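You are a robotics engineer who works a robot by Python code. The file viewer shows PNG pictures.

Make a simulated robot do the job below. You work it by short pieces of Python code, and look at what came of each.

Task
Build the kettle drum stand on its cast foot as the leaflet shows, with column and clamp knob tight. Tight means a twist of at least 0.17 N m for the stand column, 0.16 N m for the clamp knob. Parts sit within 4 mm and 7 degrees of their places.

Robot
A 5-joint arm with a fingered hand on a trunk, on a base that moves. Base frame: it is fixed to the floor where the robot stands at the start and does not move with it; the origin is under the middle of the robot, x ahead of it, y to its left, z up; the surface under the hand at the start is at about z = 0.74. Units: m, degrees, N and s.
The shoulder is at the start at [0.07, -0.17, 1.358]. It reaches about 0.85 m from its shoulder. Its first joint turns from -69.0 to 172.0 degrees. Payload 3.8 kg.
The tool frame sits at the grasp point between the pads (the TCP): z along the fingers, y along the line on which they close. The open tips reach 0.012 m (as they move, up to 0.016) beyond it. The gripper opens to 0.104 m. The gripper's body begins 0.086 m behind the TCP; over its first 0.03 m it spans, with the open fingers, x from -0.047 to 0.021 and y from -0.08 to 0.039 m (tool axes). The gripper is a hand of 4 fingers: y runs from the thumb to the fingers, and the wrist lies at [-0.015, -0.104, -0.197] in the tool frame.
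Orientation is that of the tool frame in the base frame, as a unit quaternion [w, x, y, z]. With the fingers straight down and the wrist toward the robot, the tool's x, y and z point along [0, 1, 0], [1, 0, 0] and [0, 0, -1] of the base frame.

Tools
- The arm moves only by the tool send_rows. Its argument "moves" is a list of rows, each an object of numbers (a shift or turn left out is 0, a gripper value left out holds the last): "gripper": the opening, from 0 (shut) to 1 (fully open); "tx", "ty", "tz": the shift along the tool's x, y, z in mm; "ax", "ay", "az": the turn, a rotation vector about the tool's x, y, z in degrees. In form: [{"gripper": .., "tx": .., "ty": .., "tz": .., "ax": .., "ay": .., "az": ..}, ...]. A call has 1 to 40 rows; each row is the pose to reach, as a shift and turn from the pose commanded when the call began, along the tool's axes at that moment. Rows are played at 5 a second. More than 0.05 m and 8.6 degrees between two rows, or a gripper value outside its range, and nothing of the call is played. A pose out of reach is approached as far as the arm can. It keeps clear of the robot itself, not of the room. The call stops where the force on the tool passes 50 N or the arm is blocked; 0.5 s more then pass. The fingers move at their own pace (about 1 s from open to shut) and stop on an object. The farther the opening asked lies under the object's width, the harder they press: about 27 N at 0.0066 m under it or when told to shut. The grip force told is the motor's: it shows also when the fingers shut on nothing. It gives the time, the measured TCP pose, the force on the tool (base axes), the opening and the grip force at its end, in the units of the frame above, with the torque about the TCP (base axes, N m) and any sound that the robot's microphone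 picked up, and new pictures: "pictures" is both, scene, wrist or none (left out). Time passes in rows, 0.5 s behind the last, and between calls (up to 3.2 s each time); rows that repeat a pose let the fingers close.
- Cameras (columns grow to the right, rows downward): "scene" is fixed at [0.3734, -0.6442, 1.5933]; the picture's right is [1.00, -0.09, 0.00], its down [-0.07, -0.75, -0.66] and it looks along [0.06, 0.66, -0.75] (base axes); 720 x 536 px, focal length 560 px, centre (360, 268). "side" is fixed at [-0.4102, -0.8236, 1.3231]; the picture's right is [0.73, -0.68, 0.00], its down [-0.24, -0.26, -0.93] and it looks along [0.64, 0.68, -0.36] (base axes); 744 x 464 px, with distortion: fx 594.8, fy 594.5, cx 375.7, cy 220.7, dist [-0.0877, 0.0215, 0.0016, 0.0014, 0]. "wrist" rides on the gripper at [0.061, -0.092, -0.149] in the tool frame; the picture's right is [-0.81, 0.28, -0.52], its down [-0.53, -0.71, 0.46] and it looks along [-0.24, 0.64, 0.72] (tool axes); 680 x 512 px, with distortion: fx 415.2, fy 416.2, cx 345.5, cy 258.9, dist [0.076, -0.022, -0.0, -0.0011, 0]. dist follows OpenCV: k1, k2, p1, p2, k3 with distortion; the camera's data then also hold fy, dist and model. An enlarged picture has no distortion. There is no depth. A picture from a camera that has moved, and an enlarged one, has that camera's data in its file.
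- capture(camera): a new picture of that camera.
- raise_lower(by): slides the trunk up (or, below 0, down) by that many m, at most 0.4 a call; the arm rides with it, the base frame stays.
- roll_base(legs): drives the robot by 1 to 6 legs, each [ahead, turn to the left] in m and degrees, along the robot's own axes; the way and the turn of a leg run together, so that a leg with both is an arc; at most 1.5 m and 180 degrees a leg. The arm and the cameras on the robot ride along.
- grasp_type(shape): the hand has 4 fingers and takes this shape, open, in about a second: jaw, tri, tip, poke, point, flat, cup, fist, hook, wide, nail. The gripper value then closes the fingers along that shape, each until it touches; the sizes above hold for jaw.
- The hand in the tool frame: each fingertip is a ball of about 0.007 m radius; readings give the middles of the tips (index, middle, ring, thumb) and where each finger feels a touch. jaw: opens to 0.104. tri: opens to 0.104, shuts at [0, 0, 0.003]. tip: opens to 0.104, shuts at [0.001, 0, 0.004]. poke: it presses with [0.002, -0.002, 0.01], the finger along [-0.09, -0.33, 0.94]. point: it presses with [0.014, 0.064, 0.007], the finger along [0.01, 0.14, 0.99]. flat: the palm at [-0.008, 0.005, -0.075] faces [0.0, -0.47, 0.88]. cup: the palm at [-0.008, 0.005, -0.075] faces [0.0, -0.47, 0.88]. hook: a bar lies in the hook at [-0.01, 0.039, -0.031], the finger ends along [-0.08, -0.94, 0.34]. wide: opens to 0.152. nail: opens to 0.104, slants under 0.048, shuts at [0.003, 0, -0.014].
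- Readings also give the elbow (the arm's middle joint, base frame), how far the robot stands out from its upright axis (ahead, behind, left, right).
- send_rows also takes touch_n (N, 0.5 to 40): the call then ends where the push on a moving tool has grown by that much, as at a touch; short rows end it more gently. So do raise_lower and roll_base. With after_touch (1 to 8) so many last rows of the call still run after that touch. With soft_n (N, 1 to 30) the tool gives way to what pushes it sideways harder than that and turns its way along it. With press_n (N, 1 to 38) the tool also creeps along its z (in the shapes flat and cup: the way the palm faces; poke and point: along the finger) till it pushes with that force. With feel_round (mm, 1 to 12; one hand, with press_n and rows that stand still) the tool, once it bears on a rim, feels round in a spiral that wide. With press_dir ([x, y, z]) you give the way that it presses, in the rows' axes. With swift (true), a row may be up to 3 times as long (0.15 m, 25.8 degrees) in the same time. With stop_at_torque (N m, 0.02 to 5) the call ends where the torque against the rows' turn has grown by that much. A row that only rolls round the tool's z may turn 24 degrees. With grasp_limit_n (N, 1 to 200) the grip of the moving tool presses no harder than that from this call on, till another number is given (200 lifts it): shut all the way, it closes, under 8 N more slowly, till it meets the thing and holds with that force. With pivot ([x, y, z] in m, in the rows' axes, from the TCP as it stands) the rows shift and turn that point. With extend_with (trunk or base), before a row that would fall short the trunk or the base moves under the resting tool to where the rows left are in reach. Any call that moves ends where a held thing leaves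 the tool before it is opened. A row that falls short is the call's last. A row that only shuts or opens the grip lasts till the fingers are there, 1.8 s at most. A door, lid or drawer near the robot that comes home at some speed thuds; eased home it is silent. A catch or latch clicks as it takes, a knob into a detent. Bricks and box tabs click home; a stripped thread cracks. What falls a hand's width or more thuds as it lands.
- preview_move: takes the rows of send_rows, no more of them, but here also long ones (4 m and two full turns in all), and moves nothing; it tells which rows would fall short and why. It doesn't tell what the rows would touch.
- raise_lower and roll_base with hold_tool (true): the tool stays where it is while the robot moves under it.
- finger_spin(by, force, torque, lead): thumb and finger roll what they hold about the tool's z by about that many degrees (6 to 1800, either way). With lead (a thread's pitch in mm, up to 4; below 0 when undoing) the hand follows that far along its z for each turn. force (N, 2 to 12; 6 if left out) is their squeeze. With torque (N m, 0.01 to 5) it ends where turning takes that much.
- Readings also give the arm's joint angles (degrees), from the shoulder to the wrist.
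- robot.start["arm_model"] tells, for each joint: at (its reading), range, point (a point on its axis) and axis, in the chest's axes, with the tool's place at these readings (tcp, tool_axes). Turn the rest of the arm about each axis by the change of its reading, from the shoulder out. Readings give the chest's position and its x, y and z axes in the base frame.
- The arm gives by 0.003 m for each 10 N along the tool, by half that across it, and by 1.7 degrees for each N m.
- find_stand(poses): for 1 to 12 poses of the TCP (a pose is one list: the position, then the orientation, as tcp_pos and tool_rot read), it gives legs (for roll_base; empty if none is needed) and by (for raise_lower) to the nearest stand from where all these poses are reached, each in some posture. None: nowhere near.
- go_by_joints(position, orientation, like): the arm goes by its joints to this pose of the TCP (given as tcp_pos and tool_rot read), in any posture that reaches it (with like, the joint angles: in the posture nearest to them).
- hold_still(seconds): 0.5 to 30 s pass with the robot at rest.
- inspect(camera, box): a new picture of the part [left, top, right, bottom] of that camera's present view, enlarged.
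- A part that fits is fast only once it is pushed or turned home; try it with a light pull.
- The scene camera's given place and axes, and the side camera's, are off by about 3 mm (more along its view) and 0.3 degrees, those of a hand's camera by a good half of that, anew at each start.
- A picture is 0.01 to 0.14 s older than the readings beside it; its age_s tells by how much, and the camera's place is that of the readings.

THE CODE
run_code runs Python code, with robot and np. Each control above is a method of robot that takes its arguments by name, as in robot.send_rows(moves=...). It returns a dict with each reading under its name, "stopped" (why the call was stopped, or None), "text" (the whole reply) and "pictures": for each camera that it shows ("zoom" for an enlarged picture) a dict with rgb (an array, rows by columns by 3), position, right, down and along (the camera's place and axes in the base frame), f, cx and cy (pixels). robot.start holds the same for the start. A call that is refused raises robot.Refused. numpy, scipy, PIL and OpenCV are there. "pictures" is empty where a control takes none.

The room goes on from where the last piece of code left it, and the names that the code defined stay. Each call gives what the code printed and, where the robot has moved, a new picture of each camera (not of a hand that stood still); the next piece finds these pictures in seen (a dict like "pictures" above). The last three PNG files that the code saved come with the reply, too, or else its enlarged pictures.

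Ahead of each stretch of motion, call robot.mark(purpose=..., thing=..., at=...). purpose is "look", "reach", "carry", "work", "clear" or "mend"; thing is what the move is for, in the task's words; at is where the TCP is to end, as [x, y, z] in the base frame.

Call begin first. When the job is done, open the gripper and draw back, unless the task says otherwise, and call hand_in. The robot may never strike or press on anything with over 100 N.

Request:
begin()

```text
The code runs in /workdir/runs/start0.
time: 0.0
tcp_pos: [0.4051, -0.2646, 1.0283]
tool_rot: [0.0, 0.707, 0.707, 0.0]
contact_force: [-0.5, 0.8, -0.5]
wrist_torque: [0.01, -0.02, 0.0]
grip_width: 0.1032
gripper_force: 0.0
shape: jaw
fingertips: [[0.0066, 0.0579, 0.0036], [-0.0116, 0.0591, 0.004], [-0.0283, 0.0595, -0.0005], [0.0003, -0.0583, 0.0018]]
joint angles: [-53.0, 133.3, 0.0, 136.9, 0.0, -46.9, 133.3]
elbow: [0.2753, -0.4204, 1.4747]
trunk travel left (down, up): [-0.811, 0.129]
robot x, y, heading: [-0.0019, -0.0015, 0.1]
stands out: [0.482, 0.272, 0.309, 0.496]
chest position: [0.0001, 0.0, 1.3576]
chest axes: [[1.0, 0.0, 0.0], [0.0, 1.0, 0.0002], [0.0, -0.0002, 1.0]]
at 0 s; pictures: scene, wrist, side
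```

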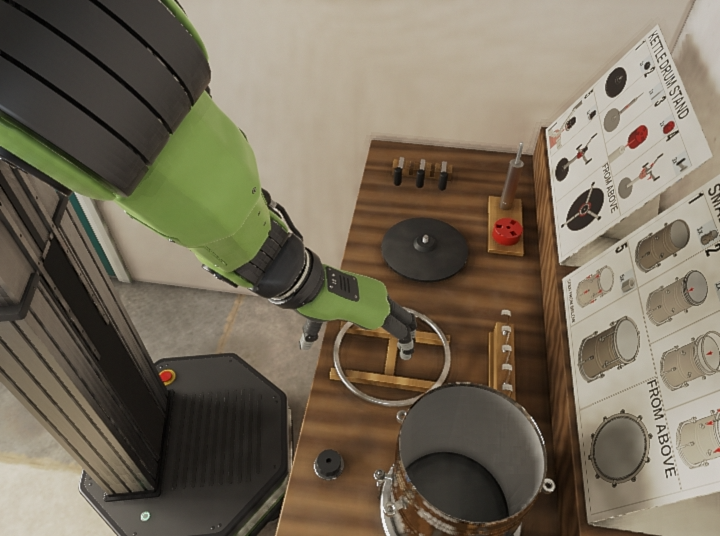

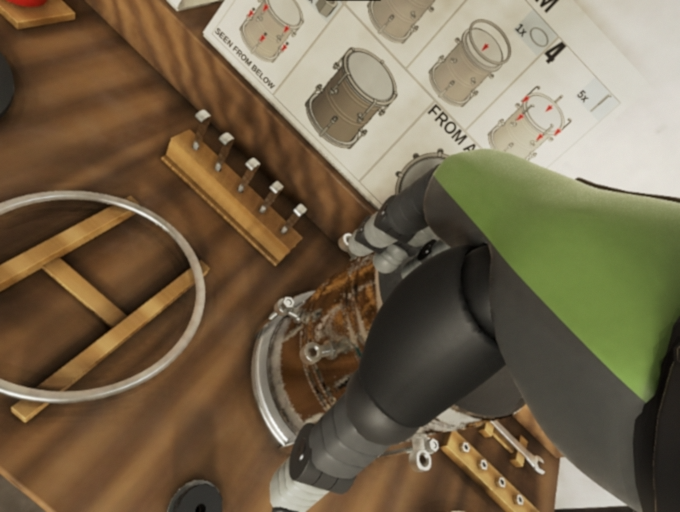

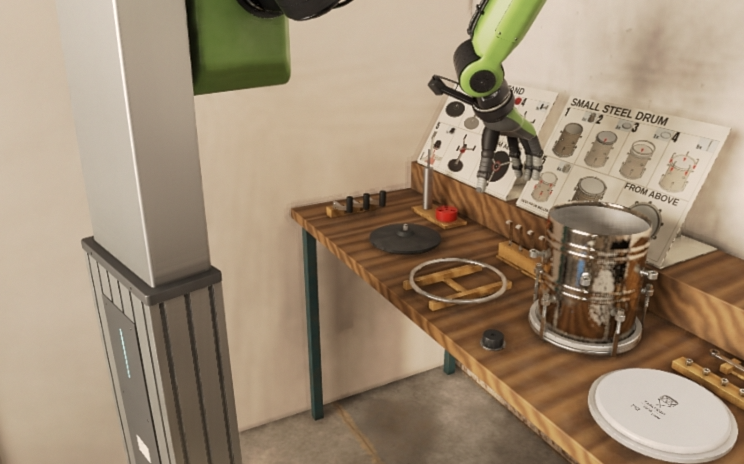

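```python
from PIL import Image
import cv2, json
print(robot.start.keys())
print(robot.start['arm_model'])
def save(p,name):
    Image.fromarray(p['rgb']).save(name)
r=robot.inspect(camera='scene',box=[540,20,720,270])
print(r['text'])
z=r['pictures']['zoom']; print({k:v for k,v in z.items() if k!='rgb'}, z['rgb'].shape)
Image.fromarray(z['rgb']).rotate(90,expand=True).save('leaf.png')
r=robot.inspect(camera='scene',box=[370,130,550,290])
save(r['pictures']['zoom'],'parts.png')
r=robot.inspect(camera='side',box=[310,130,490,270])
save(r['pictures']['zoom'],'parts2.png')
```

```text
dict_keys(['stopped', 'text', 'time', 'tcp_pos', 'tool_rot', 'contact_force', 'wrist_torque', 'grip_width', 'gripper_force', 'shape', 'fingertips', 'joint angles', 'elbow', 'trunk travel left (down, up)', 'robot x, y, heading', 'stands out', 'chest position', 'chest axes', 'pictures', 'arm_model'])
{'at': [-52.98, 133.33, 0.0, 136.94, 0.0, -46.93, 133.32], 'range': [[-66.0, 170.0], [-23.0, 147.0], [0.0, 0.0], [2.0, 144.0], [0.0, 0.0], [-115.0, 115.0], [-172.0, 172.0]], 'point': [[0.0699, -0.1001, 0.0001], [0.0699, -0.1693, 0.0001], [0.1257, -0.2434, 0.0422], [0.2738, -0.4162, 0.1168], [0.2989, -0.3828, 0.031], [0.301, -0.2804, -0.1323], [0.3341, -0.2804, -0.1762]], 'axis': [[0.0, -1.0, 0.0002], [-0.6021, 0.0002, 0.7984], [0.0, 0.0, 0.0], [0.5808, 0.6863, 0.4378], [0.0, 0.0, 0.0], [0.5808, 0.6863, 0.4378], [0.602, -0.0001, -0.7985]], 'slides': [False, False, False, False, False, False, False], 'tcp': [0.4055, -0.2654, -0.3295], 'tool_axes': [[-0.0001, 1.0, -0.0002], [1.0, 0.0001, 0.0002], [0.0002, -0.0002, -1.0]]}
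2.14 times; it has an f, cx and cy of its own
{'position': array([ 0.3734, -0.6442,  1.5933]), 'right': array([ 0.9957, -0.0926,  0.    ]), 'down': array([-0.0694, -0.7461, -0.6622]), 'along': array([ 0.0613,  0.6594, -0.7493]), 'f': 1200.5, 'cx': -51.8, 'cy': 531.7, 'age_s': 0.022} (536, 720, 3)
at 0 s; pictures: leaf.png, parts.png, parts2.png
```

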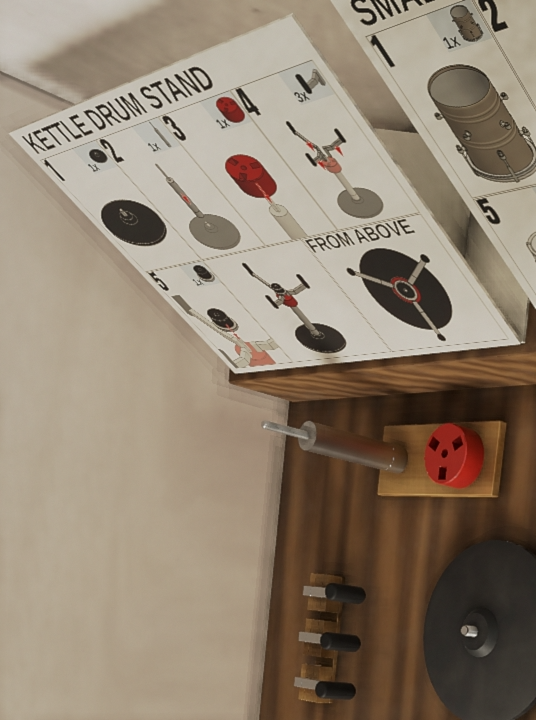

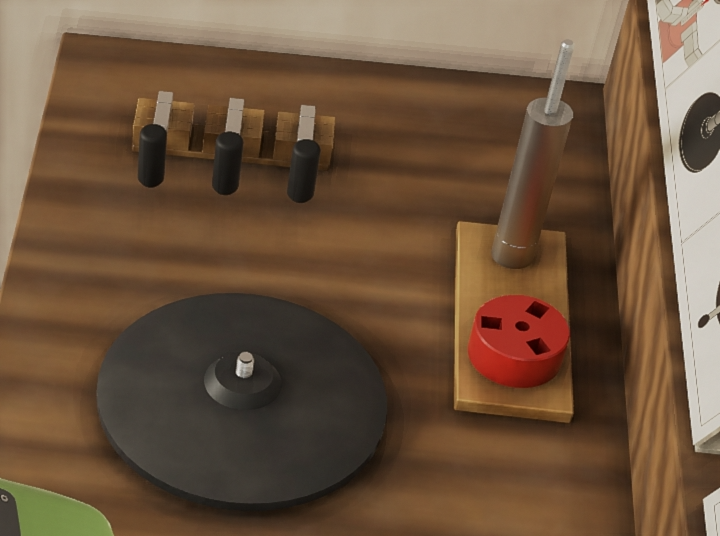

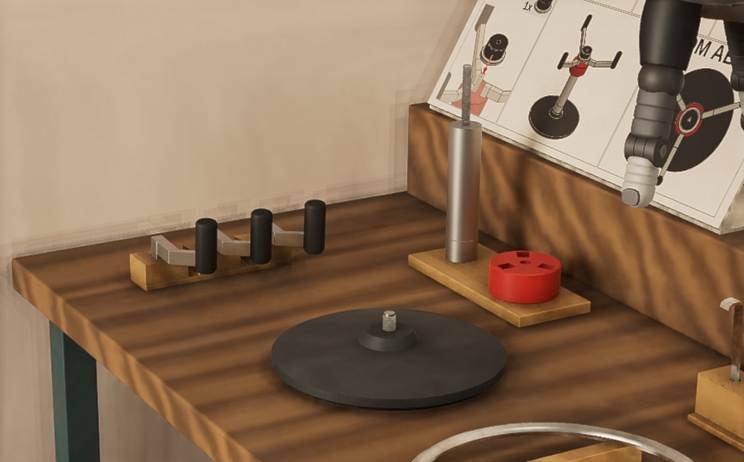

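```python
r=robot.inspect(camera='scene',box=[590,25,720,140])
z=r['pictures']['zoom']
Image.fromarray(z['rgb']).rotate(90,expand=True).resize((804,1080),Image.LANCZOS).save('leaf1.png')
r=robot.inspect(camera='scene',box=[600,105,720,205])
z=r['pictures']['zoom']
Image.fromarray(z['rgb']).rotate(90,expand=True).resize((804,1080),Image.LANCZOS).save('leaf2.png')
r=robot.inspect(camera='scene',box=[535,100,655,190])
z=r['pictures']['zoom']
Image.fromarray(z['rgb']).rotate(90,expand=True).resize((804,1080),Image.LANCZOS).save('leaf3.png')
```

```text
at 0 s; pictures: leaf1.png, leaf2.png, leaf3.png
```

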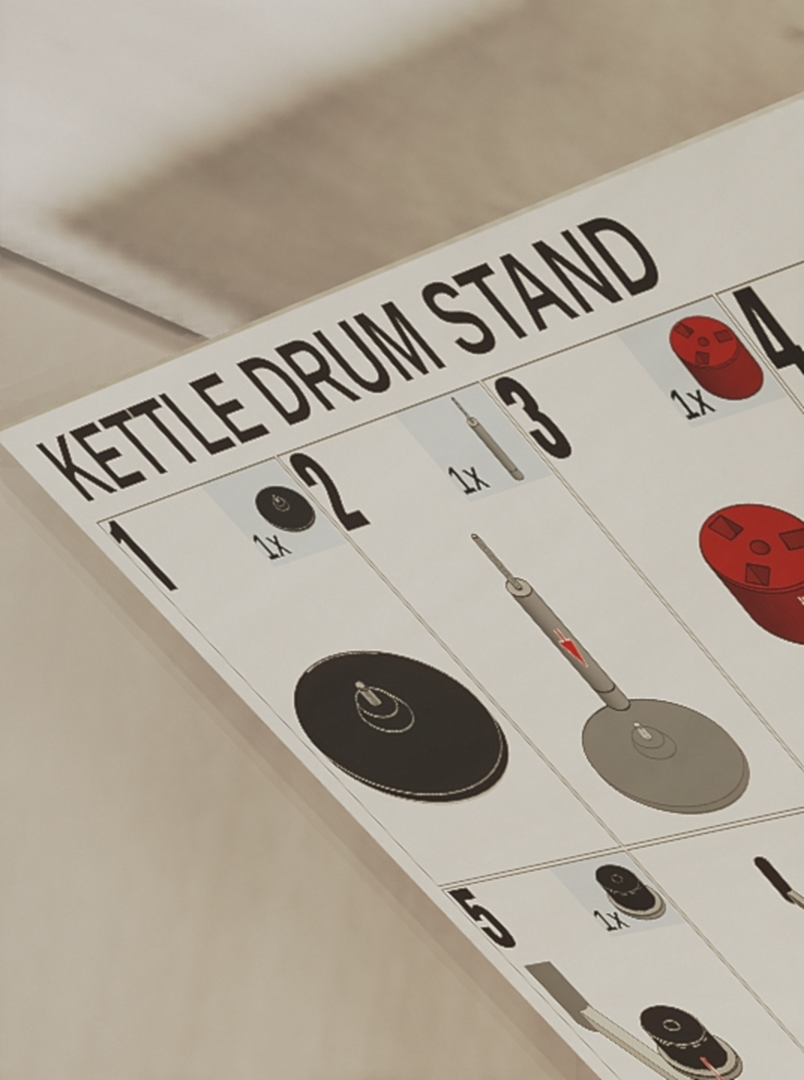

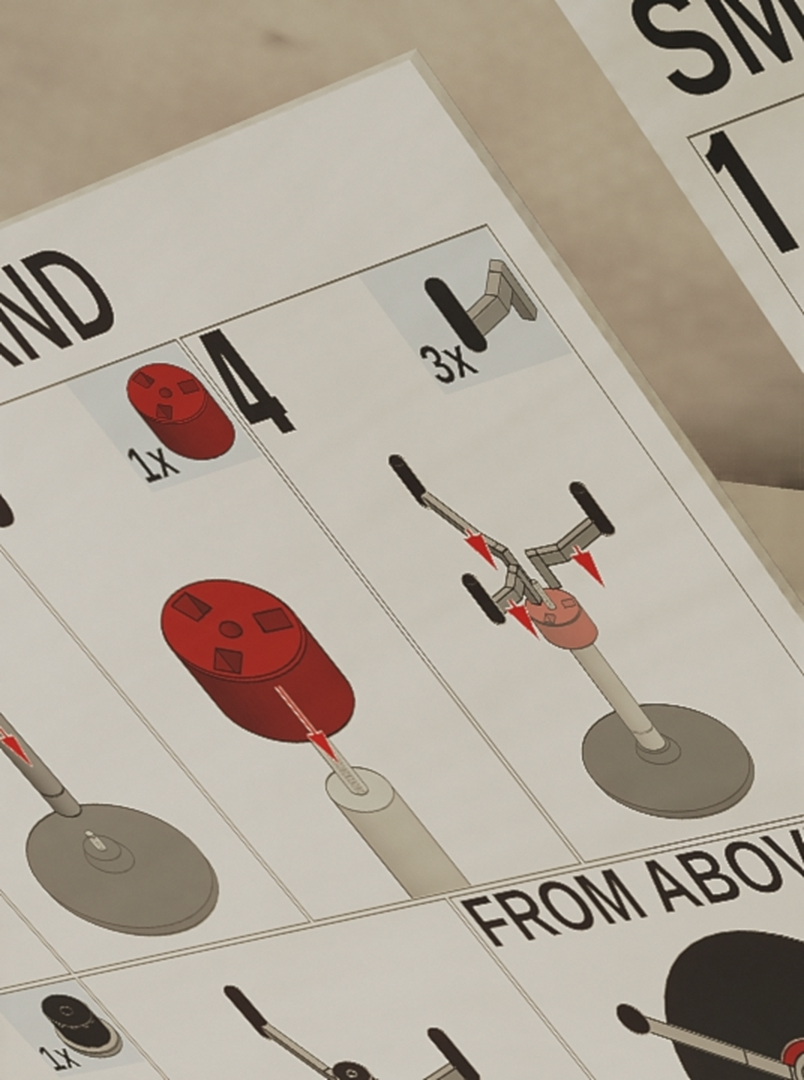

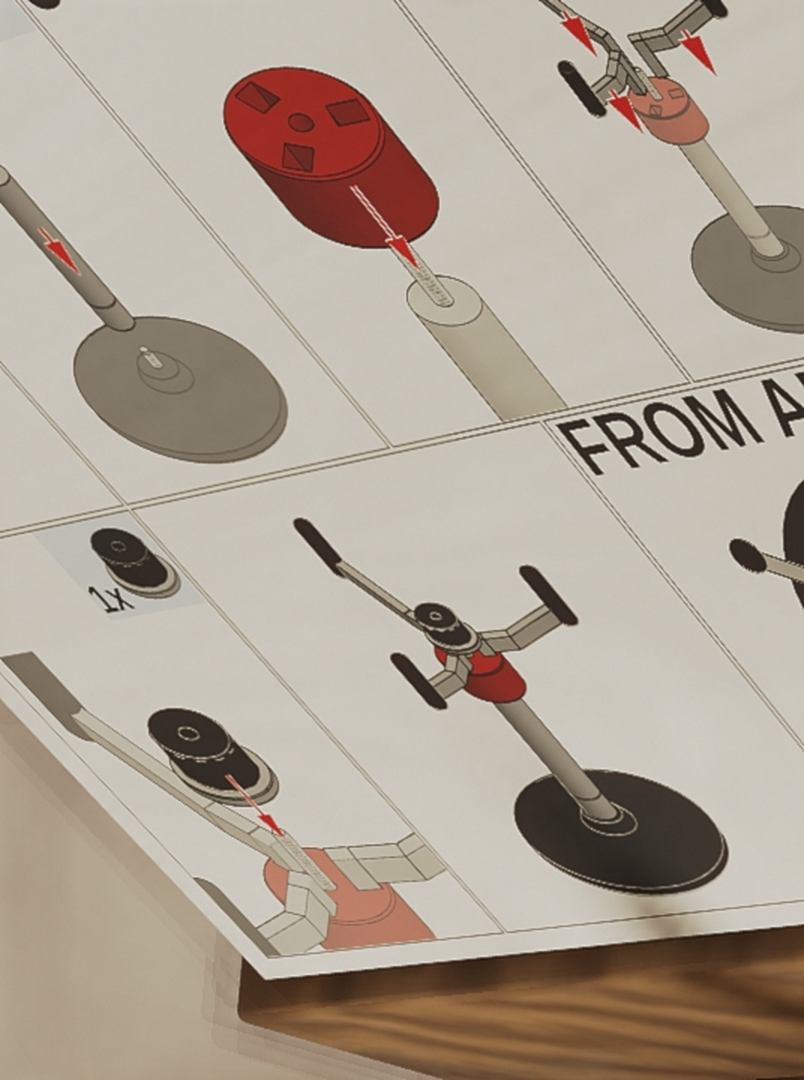

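```python
r=robot.inspect(camera='scene',box=[535,155,655,245])
z=r['pictures']['zoom']
Image.fromarray(z['rgb']).rotate(90,expand=True).save('leaf4.png')
Z={}
def zoom(name,cam,box,show=True):
    r=robot.inspect(camera=cam,box=box)
    z=r['pictures']['zoom']; Z[name]=z
    if show: save(z,name+'.png')
    return z
zoom('knob_sc','scene',[268,420,388,510])
zoom('knob_sd','side',[430,300,554,377])
```

```text
at 0 s; pictures: leaf4.png, knob_sc.png, knob_sd.png
```

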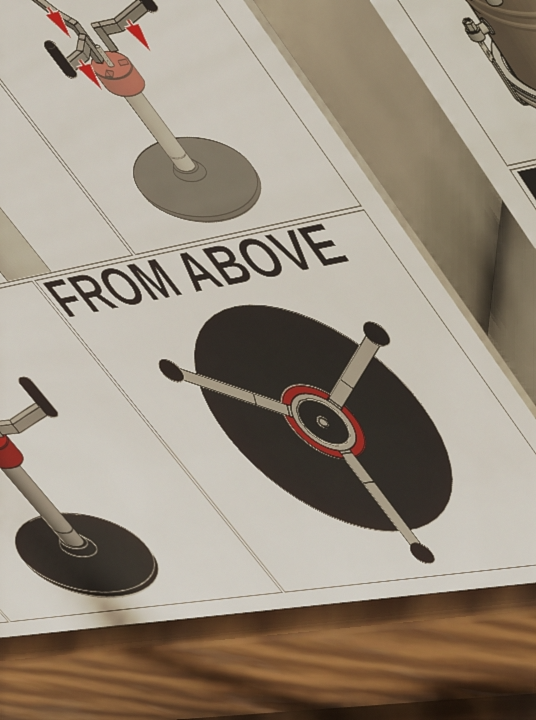

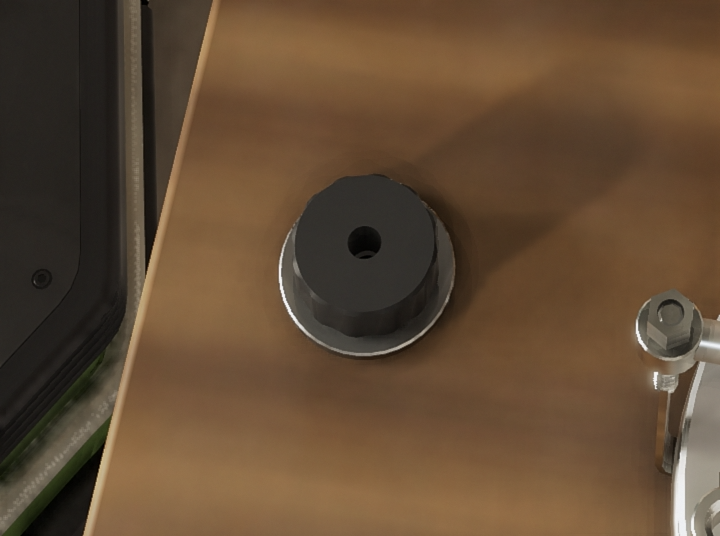

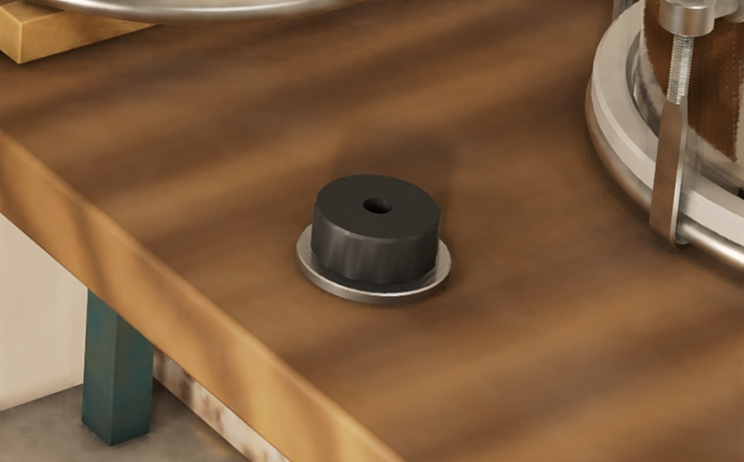

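```python
zoom('arms_sc','scene',[365,130,485,219])
zoom('foot_sc','scene',[365,200,485,289])
zoom('col_sc','scene',[440,135,600,254])
```

```text
at 0 s; pictures: arms_sc.png, foot_sc.png, col_sc.png
```

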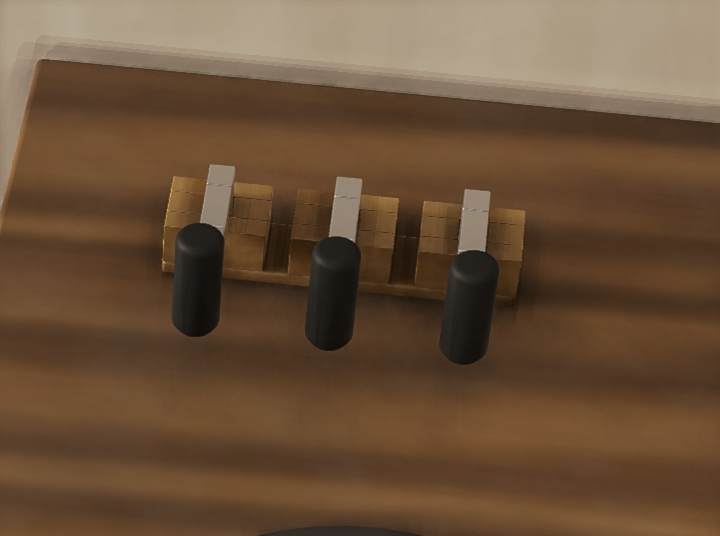

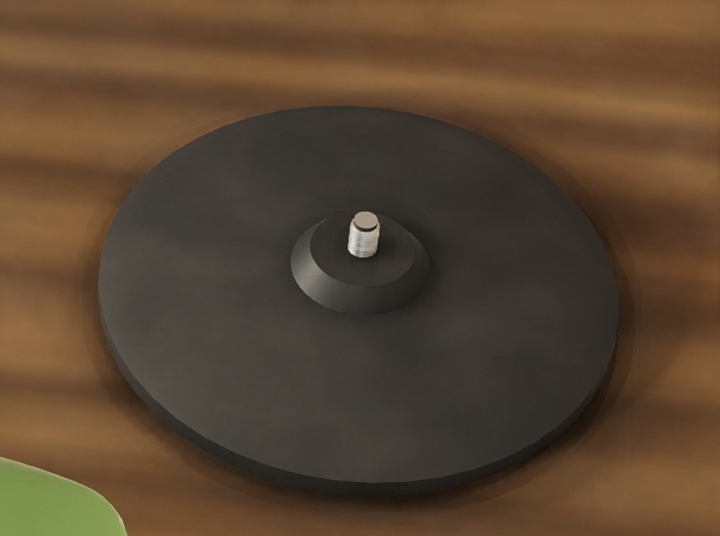

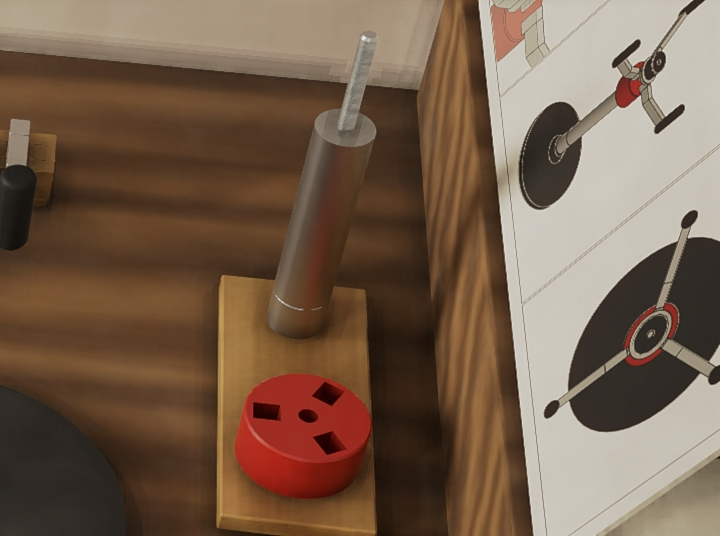

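```python
zoom('arms_sd','side',[295,165,419,242])
zoom('foot_sd','side',[345,195,469,272])
zoom('col_sd','side',[365,142,509,232])
```

```text
at 0 s; pictures: arms_sd.png, foot_sd.png, col_sd.png
```

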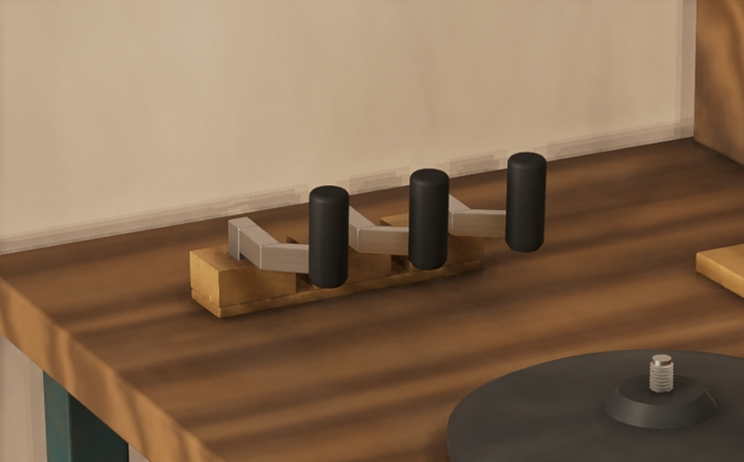

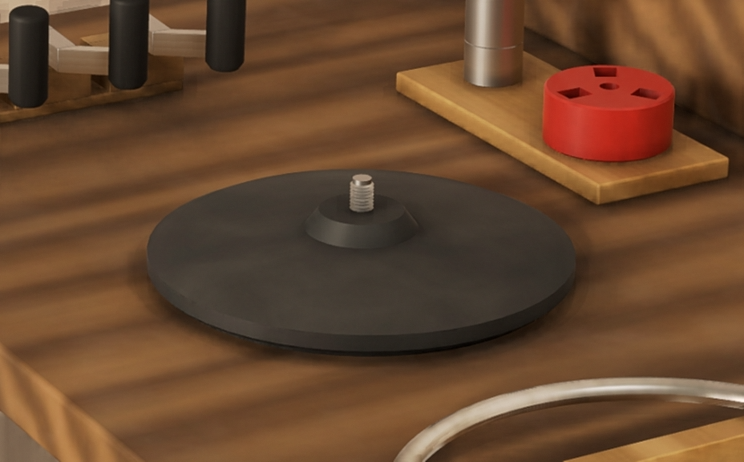

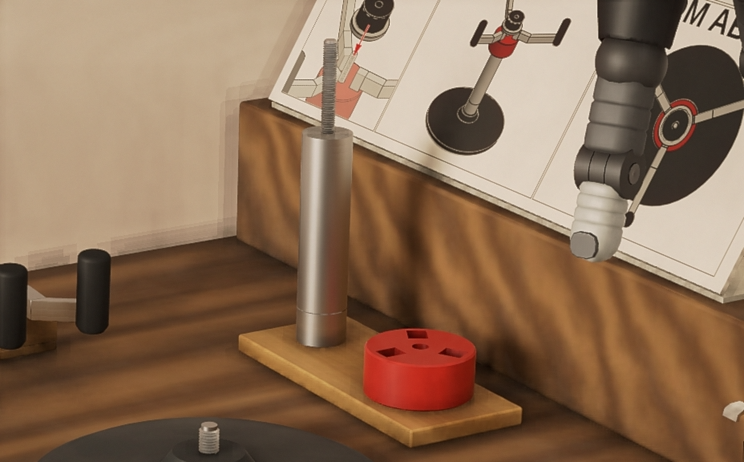

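```python
def ray(z,u,v):
    d=z['along']+z['right']*(u-z['cx'])/z['f']+z['down']*(v-z['cy'])/z.get('fy',z['f'])
    return np.array(z['position'],float),d/np.linalg.norm(d)
def tri(*obs):
    A=np.zeros((3,3));b=np.zeros(3);rs=[]
    for n,u,v in obs:
        o,d=ray(Z[n] if isinstance(n,str) else n,u,v); M=np.eye(3)-np.outer(d,d);A+=M;b+=M@o;rs.append((o,M))
    p=np.linalg.solve(A,b)
    return p,[round(float(np.linalg.norm(M@(p-o)))*1000,1) for o,M in rs]
def onz(n,u,v,zz):
    o,d=ray(Z[n] if isinstance(n,str) else n,u,v); return o+d*(zz-o[2])/d[2]
def proj(n,p):
    z=Z[n] if isinstance(n,str) else n
    q=np.array(p)-z['position']; w=q@z['along']
    return np.array([z['cx']+z['f']*(q@z['right'])/w, z['cy']+z.get('fy',z['f'])*(q@z['down'])/w])
np.set_printoptions(precision=4,suppress=True)
for k,z in Z.items(): print(k,{a:b for a,b in z.items() if a!='rgb'})
P={}
for name,obs in dict(
 stud_top=[('foot_sc',365.5,219),('foot_sd',361.5,178)],
 stud_bot=[('foot_sc',362.5,249),('foot_sd',361.5,208)],
 rod_top=[('col_sc',368.5,36),('col_sd',330.5,41)],
 col_top=[('col_sc',345.5,128),('col_sd',327.5,132)],
 hub_top=[('col_sc',308,416),('col_sd',420.5,347)],
 knob_top=[('knob_sc',364.5,242),('knob_sd',377,205.5)],
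 a1=[('arms_sc',199.5,238),('arms_sd',329,191)],
 a2=[('arms_sc',336.5,251),('arms_sd',429,174)],
 a3=[('arms_sc',474,265),('arms_sd',527,158)],
 a1backL=[('arms_sc',210,165),('arms_sd',228.5,220)],
 a1backR=[('arms_sc',235,166.5),('arms_sd',246,217)],
 tabcorner=[('arms_sc',40,60),('arms_sd',-20,258)],
 boardFL=[('col_sc',217,516),('col_sd',411.5,434)],
 boardBL=[('col_sc',221,276),('col_sd',239,336)],
 ).items():
    P[name],e=tri(*obs); print(name,P[name],e)
```

```text
knob_sc {'position': array([ 0.3734, -0.6442,  1.5933]), 'right': array([ 0.9957, -0.0926,  0.    ]), 'down': array([-0.0694, -0.7461, -0.6622]), 'along': array([ 0.0613,  0.6594, -0.7493]), 'f': 3334.8, 'cx': 550.6, 'cy': -905.2, 'age_s': 0.022}
knob_sd {'position': array([-0.4102, -0.8236,  1.3231]), 'right': array([ 0.7287, -0.6848,  0.    ]), 'down': array([-0.2447, -0.2604, -0.934 ]), 'along': array([ 0.6396,  0.6806, -0.3573]), 'f': 3491.2, 'cx': -316.9, 'cy': -466.5, 'age_s': 0.048}
arms_sc {'position': array([ 0.3734, -0.6442,  1.5933]), 'right': array([ 0.9957, -0.0926,  0.    ]), 'down': array([-0.0694, -0.7461, -0.6622]), 'along': array([ 0.0613,  0.6594, -0.7493]), 'f': 3359.7, 'cx': -30.0, 'cy': 829.0, 'age_s': 0.022}
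foot_sc {'position': array([ 0.3734, -0.6442,  1.5933]), 'right': array([ 0.9957, -0.0926,  0.    ]), 'down': array([-0.0694, -0.7461, -0.6622]), 'along': array([ 0.0613,  0.6594, -0.7493]), 'f': 3359.7, 'cx': -30.0, 'cy': 409.0, 'age_s': 0.022}
col_sc {'position': array([ 0.3734, -0.6442,  1.5933]), 'right': array([ 0.9957, -0.0926,  0.    ]), 'down': array([-0.0694, -0.7461, -0.6622]), 'along': array([ 0.0613,  0.6594, -0.7493]), 'f': 2519.8, 'cx': -360.0, 'cy': 598.8, 'age_s': 0.022}
arms_sd {'position': array([-0.4102, -0.8236,  1.3231]), 'right': array([ 0.7287, -0.6848,  0.    ]), 'down': array([-0.2447, -0.2604, -0.934 ]), 'along': array([ 0.6396,  0.6806, -0.3573]), 'f': 3551.2, 'cx': 484.1, 'cy': 334.1, 'age_s': 0.048}
foot_sd {'position': array([-0.4102, -0.8236,  1.3231]), 'right': array([ 0.7287, -0.6848,  0.    ]), 'down': array([-0.2447, -0.2604, -0.934 ]), 'along': array([ 0.6396,  0.6806, -0.3573]), 'f': 3555.2, 'cx': 184.2, 'cy': 154.2, 'age_s': 0.048}
col_sd {'position': array([-0.4102, -0.8236,  1.3231]), 'right': array([ 0.7287, -0.6848,  0.    ]), 'down': array([-0.2447, -0.2604, -0.934 ]), 'along': array([ 0.6396,  0.6806, -0.3573]), 'f': 3032.9, 'cx': 57.5, 'cy': 404.3, 'age_s': 0.048}
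stud_top [0.5799 0.128  0.7912] [4.7, 4.7]
stud_bot [0.5799 0.1274 0.7778] [4.4, 4.4]
rod_top [0.7758 0.2309 0.9293] [4.8, 4.8]
col_top [0.7767 0.2317 0.8787] [4.7, 4.7]
hub_top [0.7549 0.1435 0.7843] [5.5, 5.5]
knob_top [ 0.3595 -0.3024  0.7631] [4.7, 4.7]
a1 [0.5448 0.2952 0.8308] [3.8, 3.8]
a2 [0.5923 0.283  0.8309] [4.1, 4.1]
a3 [0.6396 0.27   0.831 ] [4.4, 4.4]
a1backL [0.5643 0.39   0.7892] [4.2, 4.2]
a1backR [0.5739 0.3889 0.7886] [4.2, 4.2]
tabcorner [0.5126 0.5166 0.7504] [4.5, 4.5]
boardFL [0.7092 0.1096 0.7574] [6.0, 6.0]
boardBL [0.7503 0.2697 0.7589] [5.4, 5.4]
at 0 s; pictures: none, as the robot has not moved
```

```python
from scipy.spatial.transform import Rotation as Rot
def q2R(q): return Rot.from_quat([q[1],q[2],q[3],q[0]]).as_matrix()
def R2q(R):
    x,y,z,w=Rot.from_matrix(R).as_quat(); return [float(w),float(x),float(y),float(z)]
R0=np.array([[0,1,0],[1,0,0],[0,0,-1.]]).T
def Rz(a): return Rot.from_euler('z',a,degrees=True).as_matrix()
def Rdown(yaw): return Rz(yaw)@R0
def row(p0,Ra,p,Rb,g=None):
    t=Ra.T@(np.array(p)-p0)*1000; a=Rot.from_matrix(Ra.T@Rb).as_rotvec(degrees=True)
    d=dict(tx=float(t[0]),ty=float(t[1]),tz=float(t[2]),ax=float(a[0]),ay=float(a[1]),az=float(a[2]))
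    if g is not None: d['gripper']=float(g)
    return d
p0=np.array(robot.start['tcp_pos']);Rs=q2R(robot.start['tool_rot'])
for p,y in [([0.4051,-0.2646,0.95],0),([0.45,-0.2646,1.0283],0),([0.4051,-0.15,1.0283],0),([0.4051,-0.2646,1.0283],30),([0.4051,-0.2646,1.0283],-30),([0.58,0.128,0.95],30),([0.58,0.128,0.95],0),([0.36,-0.30,0.76],0)]:
    r=robot.preview_move(moves=[row(p0,Rs,p,Rdown(y))])
    print(p,y,r['text']); print()
print(r.keys())
```

```text
[0.4051, -0.2646, 0.95] 0 would fall short: row 1 (row 1: the arm can't take that pose from this posture; short by 0.076 m and 0.0 degrees; no clear posture reaches the last pose from here; with extend_with the robot looks for a place from which the rows are in reach)
fingertips at the last pose, as now bent (base frame): [[0.464, -0.26, 0.947], [0.465, -0.277, 0.946], [0.465, -0.294, 0.95], [0.347, -0.266, 0.948]]

[0.45, -0.2646, 1.0283] 0 every row is in reach
fingertips at the last pose, as now bent (base frame): [[0.508, -0.26, 1.025], [0.509, -0.277, 1.024], [0.509, -0.294, 1.028], [0.391, -0.266, 1.026]]

[0.4051, -0.15, 1.0283] 0 would fall short: row 1 (row 1: the arm can't take that pose from this posture; short by 0.106 m and 0.0 degrees; another posture of the arm reaches the last pose; with extend_with the robot looks for a place from which the rows are in reach)
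fingertips at the last pose, as now bent (base frame): [[0.464, -0.145, 1.025], [0.465, -0.162, 1.024], [0.465, -0.179, 1.028], [0.347, -0.151, 1.026]]

[0.4051, -0.2646, 1.0283] 30 would fall short: row 1 (row 1: the arm can't take that pose from this posture; short by 0.002 m and 26.0 degrees; another posture of the arm reaches the last pose; with extend_with the robot looks for a place from which the rows are in reach)
fingertips at the last pose, as now bent (base frame): [[0.453, -0.231, 1.025], [0.462, -0.246, 1.024], [0.471, -0.26, 1.028], [0.354, -0.295, 1.026]]

[0.4051, -0.2646, 1.0283] -30 would fall short: row 1 (row 1: the arm can't take that pose from this posture; short by 0.002 m and 26.0 degrees; no clear posture reaches the last pose from here; it does with the tool turned by [13.0, -7.0, 0.0] degrees about the base axes; with extend_with the robot looks for a place from which the rows are in reach)
fingertips at the last pose, as now bent (base frame): [[0.459, -0.289, 1.025], [0.451, -0.305, 1.024], [0.443, -0.319, 1.028], [0.354, -0.236, 1.026]]

[0.58, 0.128, 0.95] 30 would fall short: row 1 (row 1: the arm can't take that pose from this posture; short by 0.435 m and 30.0 degrees; no clear posture reaches the last pose from here; with extend_with the robot looks for a place from which the rows are in reach)
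fingertips at the last pose, as now bent (base frame): [[0.628, 0.161, 0.947], [0.637, 0.147, 0.946], [0.645, 0.132, 0.95], [0.529, 0.097, 0.948]]

[0.58, 0.128, 0.95] 0 would fall short: row 1 (row 1: the arm can't take that pose from this posture; short by 0.433 m and 0.0 degrees; no clear posture reaches the last pose from here; with extend_with the robot looks for a place from which the rows are in reach)
fingertips at the last pose, as now bent (base frame): [[0.638, 0.133, 0.947], [0.639, 0.116, 0.946], [0.639, 0.099, 0.95], [0.521, 0.127, 0.948]]

[0.36, -0.3, 0.76] 0 would fall short: row 1 (row 1: the arm can't take that pose from this posture; short by 0.272 m and 0.0 degrees; no clear posture reaches the last pose from here; it does with the base 0.2 m ahead and 0.0 to the left; with extend_with the robot looks for a place from which the rows are in reach)
fingertips at the last pose, as now bent (base frame): [[0.418, -0.295, 0.757], [0.419, -0.312, 0.756], [0.419, -0.329, 0.76], [0.301, -0.301, 0.758]]

dict_keys(['stopped', 'text', 'would fall short', 'fingertips at the last pose, as now bent (base frame)', 'pictures'])
at 0 s; pictures: scene, wrist, side
```

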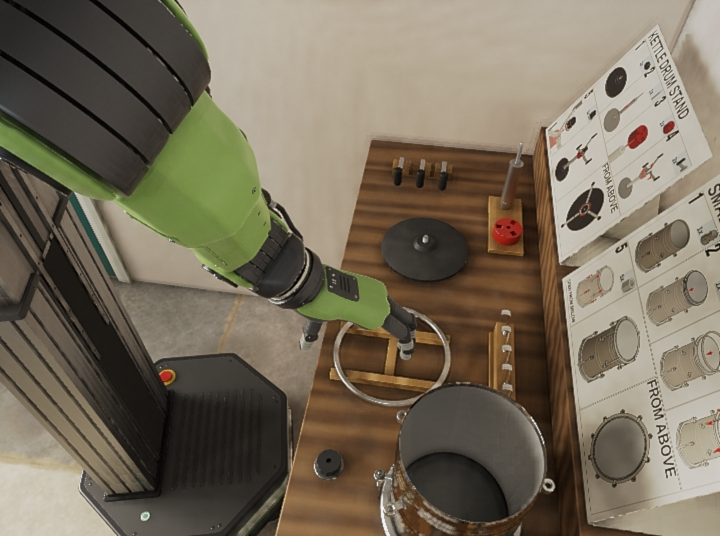

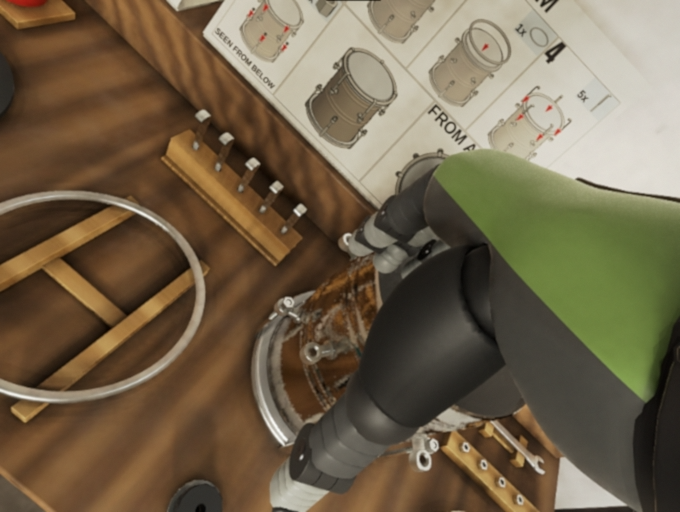

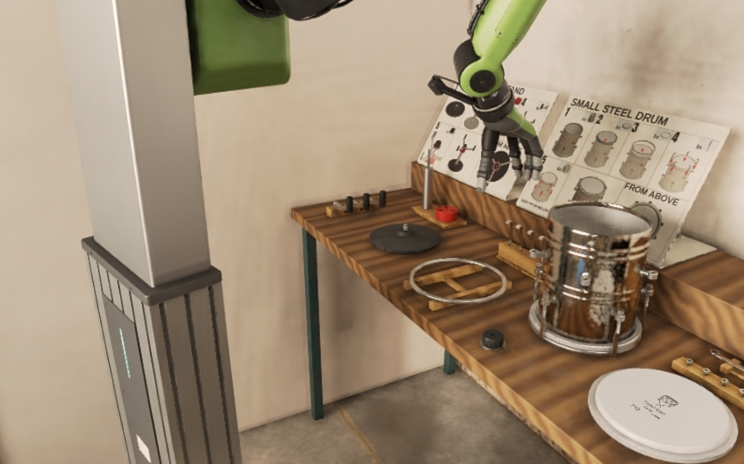

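```python
AM=robot.start['arm_model']
JA=np.array(AM['at']);JP=np.array(AM['point']);JX=np.array(AM['axis']);JR=np.array(AM['range'])
ACT=[0,1,3,5,6]
TCP0=np.array(AM['tcp']);TR0=np.array(AM['tool_axes']).T
def fk(q,pts=False):
    R=np.eye(3);t=np.zeros(3);out=[]
    for i in ACT:
        Ri=Rot.from_rotvec(JX[i]/np.linalg.norm(JX[i])*np.radians(q[i]-JA[i])).as_matrix()
        out.append(R@JP[i]+t)
        t=R@(JP[i]-Ri@JP[i])+t;R=R@Ri
    if pts: return R@TCP0+t,R@TR0,out
    return R@TCP0+t,R@TR0
print(fk(np.zeros(7),True))
for ax in range(3):
  for d in [-0.06,-0.04,-0.02,-0.01,-0.003,0.003,0.01,0.02,0.04,0.06]:
    p=p0.copy();p[ax]+=d
    r=robot.preview_move(moves=[row(p0,Rs,p,Rs)])
    print(ax,d,r['text'].split('\n')[0][:230])
```

```text
(array([ 0.0346, -0.1545, -0.8433]), array([[ 0.0001,  0.7986, -0.6018],
       [ 1.    , -0.0002, -0.0001],
       [-0.0002, -0.6018, -0.7986]]), [array([ 0.0699, -0.1001,  0.0001]), array([ 0.0699, -0.1693,  0.0001]), array([ 0.0996, -0.1694, -0.3394]), array([ 0.0699, -0.1694, -0.6229]), array([ 0.0699, -0.1695, -0.6779])])
0 -0.06 would fall short: row 1 (row 1: joint 3 at its end (1 is at the shoulder); short by 0.03 m and 0.0 degrees; no clear posture reaches the last pose from here; with extend_with the robot looks for a place from which the rows are in 
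0 -0.04 would fall short: row 1 (row 1: joint 3 at its end (1 is at the shoulder); short by 0.011 m and 0.0 degrees; no clear posture reaches the last pose from here; with extend_with the robot looks for a place from which the rows are in
0 -0.02 every row is in reach
0 -0.01 every row is in reach
0 -0.003 every row is in reach
0 0.003 every row is in reach
0 0.01 every row is in reach
0 0.02 every row is in reach
0 0.04 every row is in reach
0 0.06 every row is in reach
1 -0.06 would fall short: row 1 (row 1: the arm can't take that pose from this posture; short by 0.056 m and 0.0 degrees; no clear posture reaches the last pose from here; with extend_with the robot looks for a place from which the rows a
1 -0.04 would fall short: row 1 (row 1: the arm can't take that pose from this posture; short by 0.036 m and 0.0 degrees; no clear posture reaches the last pose from here; with extend_with the robot looks for a place from which the rows a
1 -0.02 would fall short: row 1 (row 1: the arm can't take that pose from this posture; short by 0.016 m and 0.0 degrees; no clear posture reaches the last pose from here; it does with the tool turned by [11.0, -11.0, 0.0] degrees about t
1 -0.01 would fall short: row 1 (row 1: the arm can't take that pose from this posture; short by 0.006 m and 0.0 degrees; no clear posture reaches the last pose from here; with extend_with the robot looks for a place from which the rows a
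1 -0.003 every row is in reach
1 0.003 every row is in reach
1 0.01 every row is in reach
1 0.02 would fall short: row 1 (row 1: the arm can't take that pose from this posture; short by 0.011 m and 0.0 degrees; no clear posture reaches the last pose from here; it does with the tool turned by [-15.0, 0.0, 0.0] degrees about th
1 0.04 would fall short: row 1 (row 1: the arm can't take that pose from this posture; short by 0.031 m and 0.0 degrees; no clear posture reaches the last pose from here; it does with the tool turned by [11.0, 11.0, 0.0] degrees about th
1 0.06 would fall short: row 1 (row 1: the arm can't take that pose from this posture; short by 0.051 m and 0.0 degrees; no clear posture reaches the last pose from here; with extend_with the robot looks for a place from which the rows a
2 -0.06 would fall short: row 1 (row 1: the arm can't take that pose from this posture; short by 0.058 m and 0.0 degrees; no clear posture reaches the last pose from here; with extend_with the robot looks for a place from which the rows a
2 -0.04 would fall short: row 1 (row 1: the arm can't take that pose from this posture; short by 0.038 m and 0.0 degrees; no clear posture reaches the last pose from here; with extend_with the robot looks for a place from which the rows a
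2 -0.02 would fall short: row 1 (row 1: the arm can't take that pose from this posture; short by 0.018 m and 0.0 degrees; no clear posture reaches the last pose from here; with extend_with the robot looks for a place from which the rows a
2 -0.01 would fall short: row 1 (row 1: the arm can't take that pose from this posture; short by 0.008 m and 0.0 degrees; no clear posture reaches the last pose from here; with extend_with the robot looks for a place from which the rows a
2 -0.003 every row is in reach
2 0.003 every row is in reach
2 0.01 would fall short: row 1 (row 1: the arm can't take that pose from this posture; short by 0.009 m and 0.0 degrees; no clear posture reaches the last pose from here; with extend_with the robot looks for a place from which the rows a
2 0.02 would fall short: row 1 (row 1: the arm can't take that pose from this posture; short by 0.019 m and 0.0 degrees; no clear posture reaches the last pose from here; it does with the tool turned by [11.0, -11.0, 0.0] degrees about t
2 0.04 would fall short: row 1 (row 1: the arm can't take that pose from this posture; short by 0.039 m and 0.0 degrees; no clear posture reaches the last pose from here; with extend_with the robot looks for a place from which the rows a
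2 0.06 would fall short: row 1 (row 1: the arm can't take that pose from this posture; short by 0.059 m and 0.0 degrees; no clear posture reaches the last pose from here; with extend_with the robot looks for a place from which the rows a
at 0 s; pictures: scene, wrist, side
```

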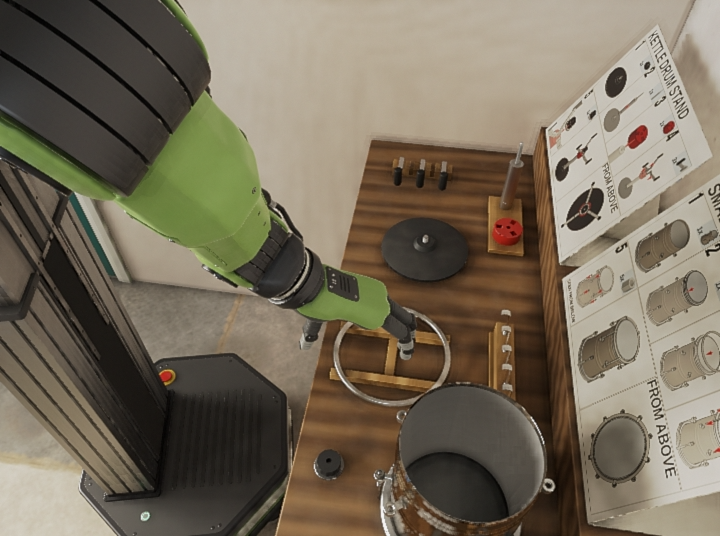

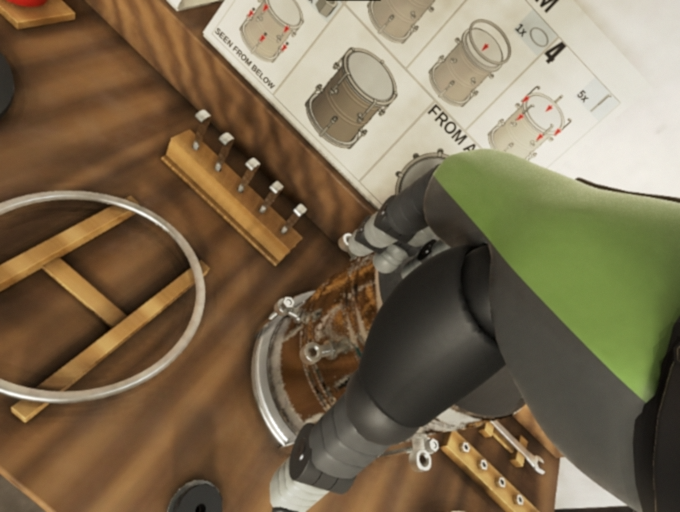

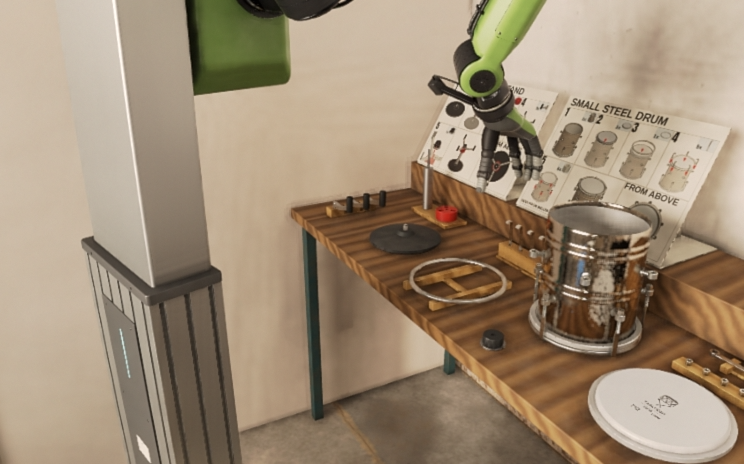

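```python
sc=robot.start['pictures']['scene']; sd=robot.start['pictures']['side']
Z['sc']=sc
print({k:v for k,v in sd.items() if k!='rgb'})
a=onz('sc',371.5,140,0.74); b=onz('sc',276,535,0.74); c=onz('knob_sc',213,0,0.74);d=onz('knob_sc',84,535,0.74)
print('front edge',a,b,c,d,np.degrees(np.arctan2(*(a-b)[[1,0]])))
print('left edge',onz('arms_sc',40,60,0.74),onz('arms_sc',719,123,0.74))
print('riser foot',onz('col_sc',417,90,0.74),onz('col_sc',448,535,0.74))
print('floor/wall',onz('sc',130,282,0),onz('sc',250,293,0))
print('base corners',[onz('sc',u,v,0.25) for u,v in [(155,360),(232,353),(288,395),(290,470),(80,478)]])
# closed-form arm model
S=np.array([0.0699,-0.1693,0.0])
_,Rzero,pts=fk(np.zeros(7),True); tz=fk(np.zeros(7))[0]
Ez=pts[2]-S; Fz=pts[3]-pts[2]; WT=Rzero.T@(tz-pts[3]); A7=Rzero.T@np.array([0,0,-1.])
print(Ez,Fz,WT,A7)
for i in ACT:
    q=np.zeros(7);q[i]=10
    print(i,Rot.from_matrix(fk(q)[1]@Rzero.T).as_rotvec(degrees=True))
```

```text
{'position': array([-0.4102, -0.8236,  1.3231]), 'right': array([ 0.7287, -0.6848,  0.    ]), 'down': array([-0.2447, -0.2604, -0.934 ]), 'along': array([ 0.6396,  0.6806, -0.3573]), 'f': 594.8, 'cx': 375.7, 'cy': 220.7, 'fy': 594.5, 'dist': array([-0.0877,  0.0215,  0.0016,  0.0014,  0.    ]), 'model': 'radial', 'age_s': 0.048}
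front edge [0.5127 0.5376 0.74  ] [ 0.2763 -0.3898  0.74  ] [ 0.3198 -0.216   0.74  ] [ 0.2844 -0.3556  0.74  ] 75.6997500703628
left edge [0.5132 0.5382 0.74  ] [0.79   0.4684 0.74  ]
riser foot [0.9034 0.4391 0.74  ] [0.8188 0.1113 0.74  ]
floor/wall [-0.3536  0.7679  0.    ] [0.0923 0.6738 0.    ]
base corners [array([-0.1192,  0.2492,  0.25  ]), array([0.0938, 0.2525, 0.25  ]), array([0.2502, 0.1056, 0.25  ]), array([ 0.2535, -0.098 ,  0.25  ]), array([-0.2496, -0.0708,  0.25  ])]
[ 0.0297 -0.0001 -0.3394] [-0.0297 -0.     -0.2835] [0.015  0.1045 0.1972] [0.0002 0.6018 0.7986]
0 [  0.    -10.      0.002]
1 [-10.       0.0004  -0.0002]
3 [ -0.0002 -10.       0.0022]
5 [ -0.0002 -10.       0.0022]
6 [  0.0001  -0.0021 -10.    ]
at 0 s; pictures: none, as the robot has not moved
```

```python
def Rx(a): c,s=np.cos(a),np.sin(a); return np.array([[1,0,0],[0,c,-s],[0,s,c]])
def Ry(a): c,s=np.cos(a),np.sin(a); return np.array([[c,0,s],[0,1,0],[-s,0,c]])
def Rzr(a): c,s=np.cos(a),np.sin(a); return np.array([[c,-s,0],[s,c,0],[0,0,1]])
Ez=np.array([0.0297,0,-0.3394]);Fz=np.array([-0.0297,0,-0.2835])
def fk5(q,full=False):
    q1,q2,q4,q6,q7=np.radians(q)
    Ra=Ry(-q1)@Rx(-q2); Rb=Ra@Ry(-q4); Rt=Rb@Ry(-q6)@Rzr(-q7)@Rzero
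    E=S+Ra@Ez; W=E+Rb@Fz
    return (W+Rt@WT,Rt,E,W) if full else (W+Rt@WT,Rt)
print(fk5(JA[ACT]),TCP0)
LIM=JR[ACT]
def ik_branches(p,R):
    """chest frame; returns (q, misalignment deg) for each branch"""
    W=p-R@WT-S; L=np.linalg.norm(W); a7=R@A7
    l1=np.linalg.norm(Ez);l2=np.linalg.norm(Fz)
    c=(L*L-l1*l1-l2*l2)/(2*l1*l2)
    if abs(c)>1: return []
    off=np.arctan2(Ez[0],-Ez[2])-np.arctan2(Fz[0],-Fz[2])
    out=[]
    q4=np.arccos(c)+off
    w=Ez+Ry(-q4)@Fz
    s=W[1]/w[2]
    if abs(s)>1: return []
    for q2 in (np.arcsin(s),np.pi-np.arcsin(s)):
        v=Rx(-q2)@w
        q1=np.arctan2(W[0],-W[2])-np.arctan2(v[0],-v[2]); q1=(q1+np.pi)%(2*np.pi)-np.pi
        Rb=Ry(-q1)@Rx(-q2)@Ry(-q4)
        a=Rb.T@a7; mis=np.degrees(np.arcsin(a[1]))
        q6=np.arctan2(a[0],-a[2])
        M=(Rb@Ry(-q6)).T@R@Rzero.T
        q7=-np.arctan2(M[1,0]-M[0,1],M[0,0]+M[1,1])
        q=np.degrees([q1,q2,q4,q6,q7])
        out.append((q,mis,bool(np.all(q>=LIM[:,0])&np.all(q<=LIM[:,1]))))
    return out
print(ik_branches(TCP0,TR0))
import matplotlib; matplotlib.use('Agg'); import matplotlib.pyplot as plt
fig,axs=plt.subplots(3,4,figsize=(16,11))
for ax,yaw in zip(axs.flat,[45,30,15,-15,-30,-45,-60,-75,-90,-120,-150,0.01]):
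    R=Rdown(yaw); a7=R@A7; X=[]
    for q1 in np.arange(-66,150,2.):
        # n.a7=0
        R1=Ry(-np.radians(q1)); b=R1.T@a7
        q2=np.degrees(np.arctan2(b[1],b[2]))
        for q2 in (q2,q2+180,q2-180):
            if not -23<=q2<=147: continue
            Ra=R1@Rx(-np.radians(q2)); a=Ra.T@a7; s=np.degrees(np.arctan2(a[0],-a[2]))
            for q4 in np.arange(14,144,4.):
                q6=(s-q4+180)%360-180
                if abs(q6)>115: continue
                M=(Ra@Ry(-np.radians(s))).T@R@Rzero.T; q7=-np.degrees(np.arctan2(M[1,0],M[0,0]))
                if abs(q7)>172: continue
                p,_=fk5([q1,q2,q4,q6,q7])
                if -0.7<p[2]<-0.1: X.append(p)
    X=np.array(X)
    if len(X): m=ax.scatter(X[:,0],X[:,1],c=X[:,2],s=6,vmin=-0.7,vmax=-0.1,cmap='jet')
    ax.set_title(f'yaw {yaw}');ax.set_xlim(-0.1,0.85);ax.set_ylim(-0.9,0.3);ax.grid()
plt.colorbar(m);plt.tight_layout();plt.savefig('map.png',dpi=80)
```

```text
(array([ 0.4055, -0.2653, -0.3298]), array([[ 0.    ,  1.    ,  0.0002],
       [ 1.    , -0.    , -0.0001],
       [-0.0001,  0.0002, -1.    ]])) [ 0.4055 -0.2654 -0.3295]
[(array([ -6.6871,  46.7536, 136.9491, -82.5843,  36.2812]), np.float64(31.78254460192553), True), (array([-52.8933, 133.2464, 136.9491, -46.88  , 133.2276]), np.float64(0.06465218607887345), True)]
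Traceback (most recent call last):
  File "code10", line 37, in <module>
    import matplotlib; matplotlib.use('Agg'); import matplotlib.pyplot as plt
    ^^^^^^^^^^^^^^^^^
ModuleNotFoundError: No module named 'matplotlib'
at 0 s; pictures: none, as the robot has not moved
```

```python
def cloud(yaw):
    R=Rdown(yaw); a7=R@A7; X=[]
    for q1 in np.arange(-66,150,2.):
        R1=Ry(-np.radians(q1)); b=R1.T@a7
        q2=np.degrees(np.arctan2(b[1],b[2]))
        for q2 in (q2,q2+180,q2-180):
            if not -23<=q2<=147: continue
            Ra=R1@Rx(-np.radians(q2)); a=Ra.T@a7; s=np.degrees(np.arctan2(a[0],-a[2]))
            for q4 in np.arange(14,144,3.):
                q6=(s-q4+180)%360-180
                if abs(q6)>115: continue
                M=(Ra@Ry(-np.radians(s))).T@R@Rzero.T; q7=-np.degrees(np.arctan2(M[1,0],M[0,0]))
                if abs(q7)>172: continue
                p,_=fk5([q1,q2,q4,q6,q7])
                if -0.7<p[2]<-0.1: X.append(p)
    return np.array(X)
tiles=[]
for yaw in [60,30,15,-15,-30,-45,-60,-75,-90,-120,-150,0.01]:
    im=np.full((420,350,3),255,np.uint8)
    f=lambda x,y:(int((x+0.15)*350),int((0.3-y)*350))
    for g in np.arange(-0.9,0.9,0.1):
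        col=(0,0,0) if abs(g)<1e-6 else (210,210,210)
        cv2.line(im,f(g,-1),f(g,1),col);cv2.line(im,f(-1,g),f(1,g),col)
    for p in cloud(yaw):
        c=cv2.applyColorMap(np.uint8([[ (p[2]+0.7)/0.6*255]]),cv2.COLORMAP_JET)[0,0][::-1]
        cv2.circle(im,f(p[0],p[1]),2,tuple(int(x) for x in c),-1)
    cv2.putText(im,f'yaw {yaw}',(120,20),0,0.7,(0,0,0),2);cv2.rectangle(im,(0,0),(349,419),(0,0,0),2)
    tiles.append(im)
Image.fromarray(np.vstack([np.hstack(tiles[i*4:i*4+4]) for i in range(3)])).save('map.png')
```

```text
at 0 s; pictures: map.png
```

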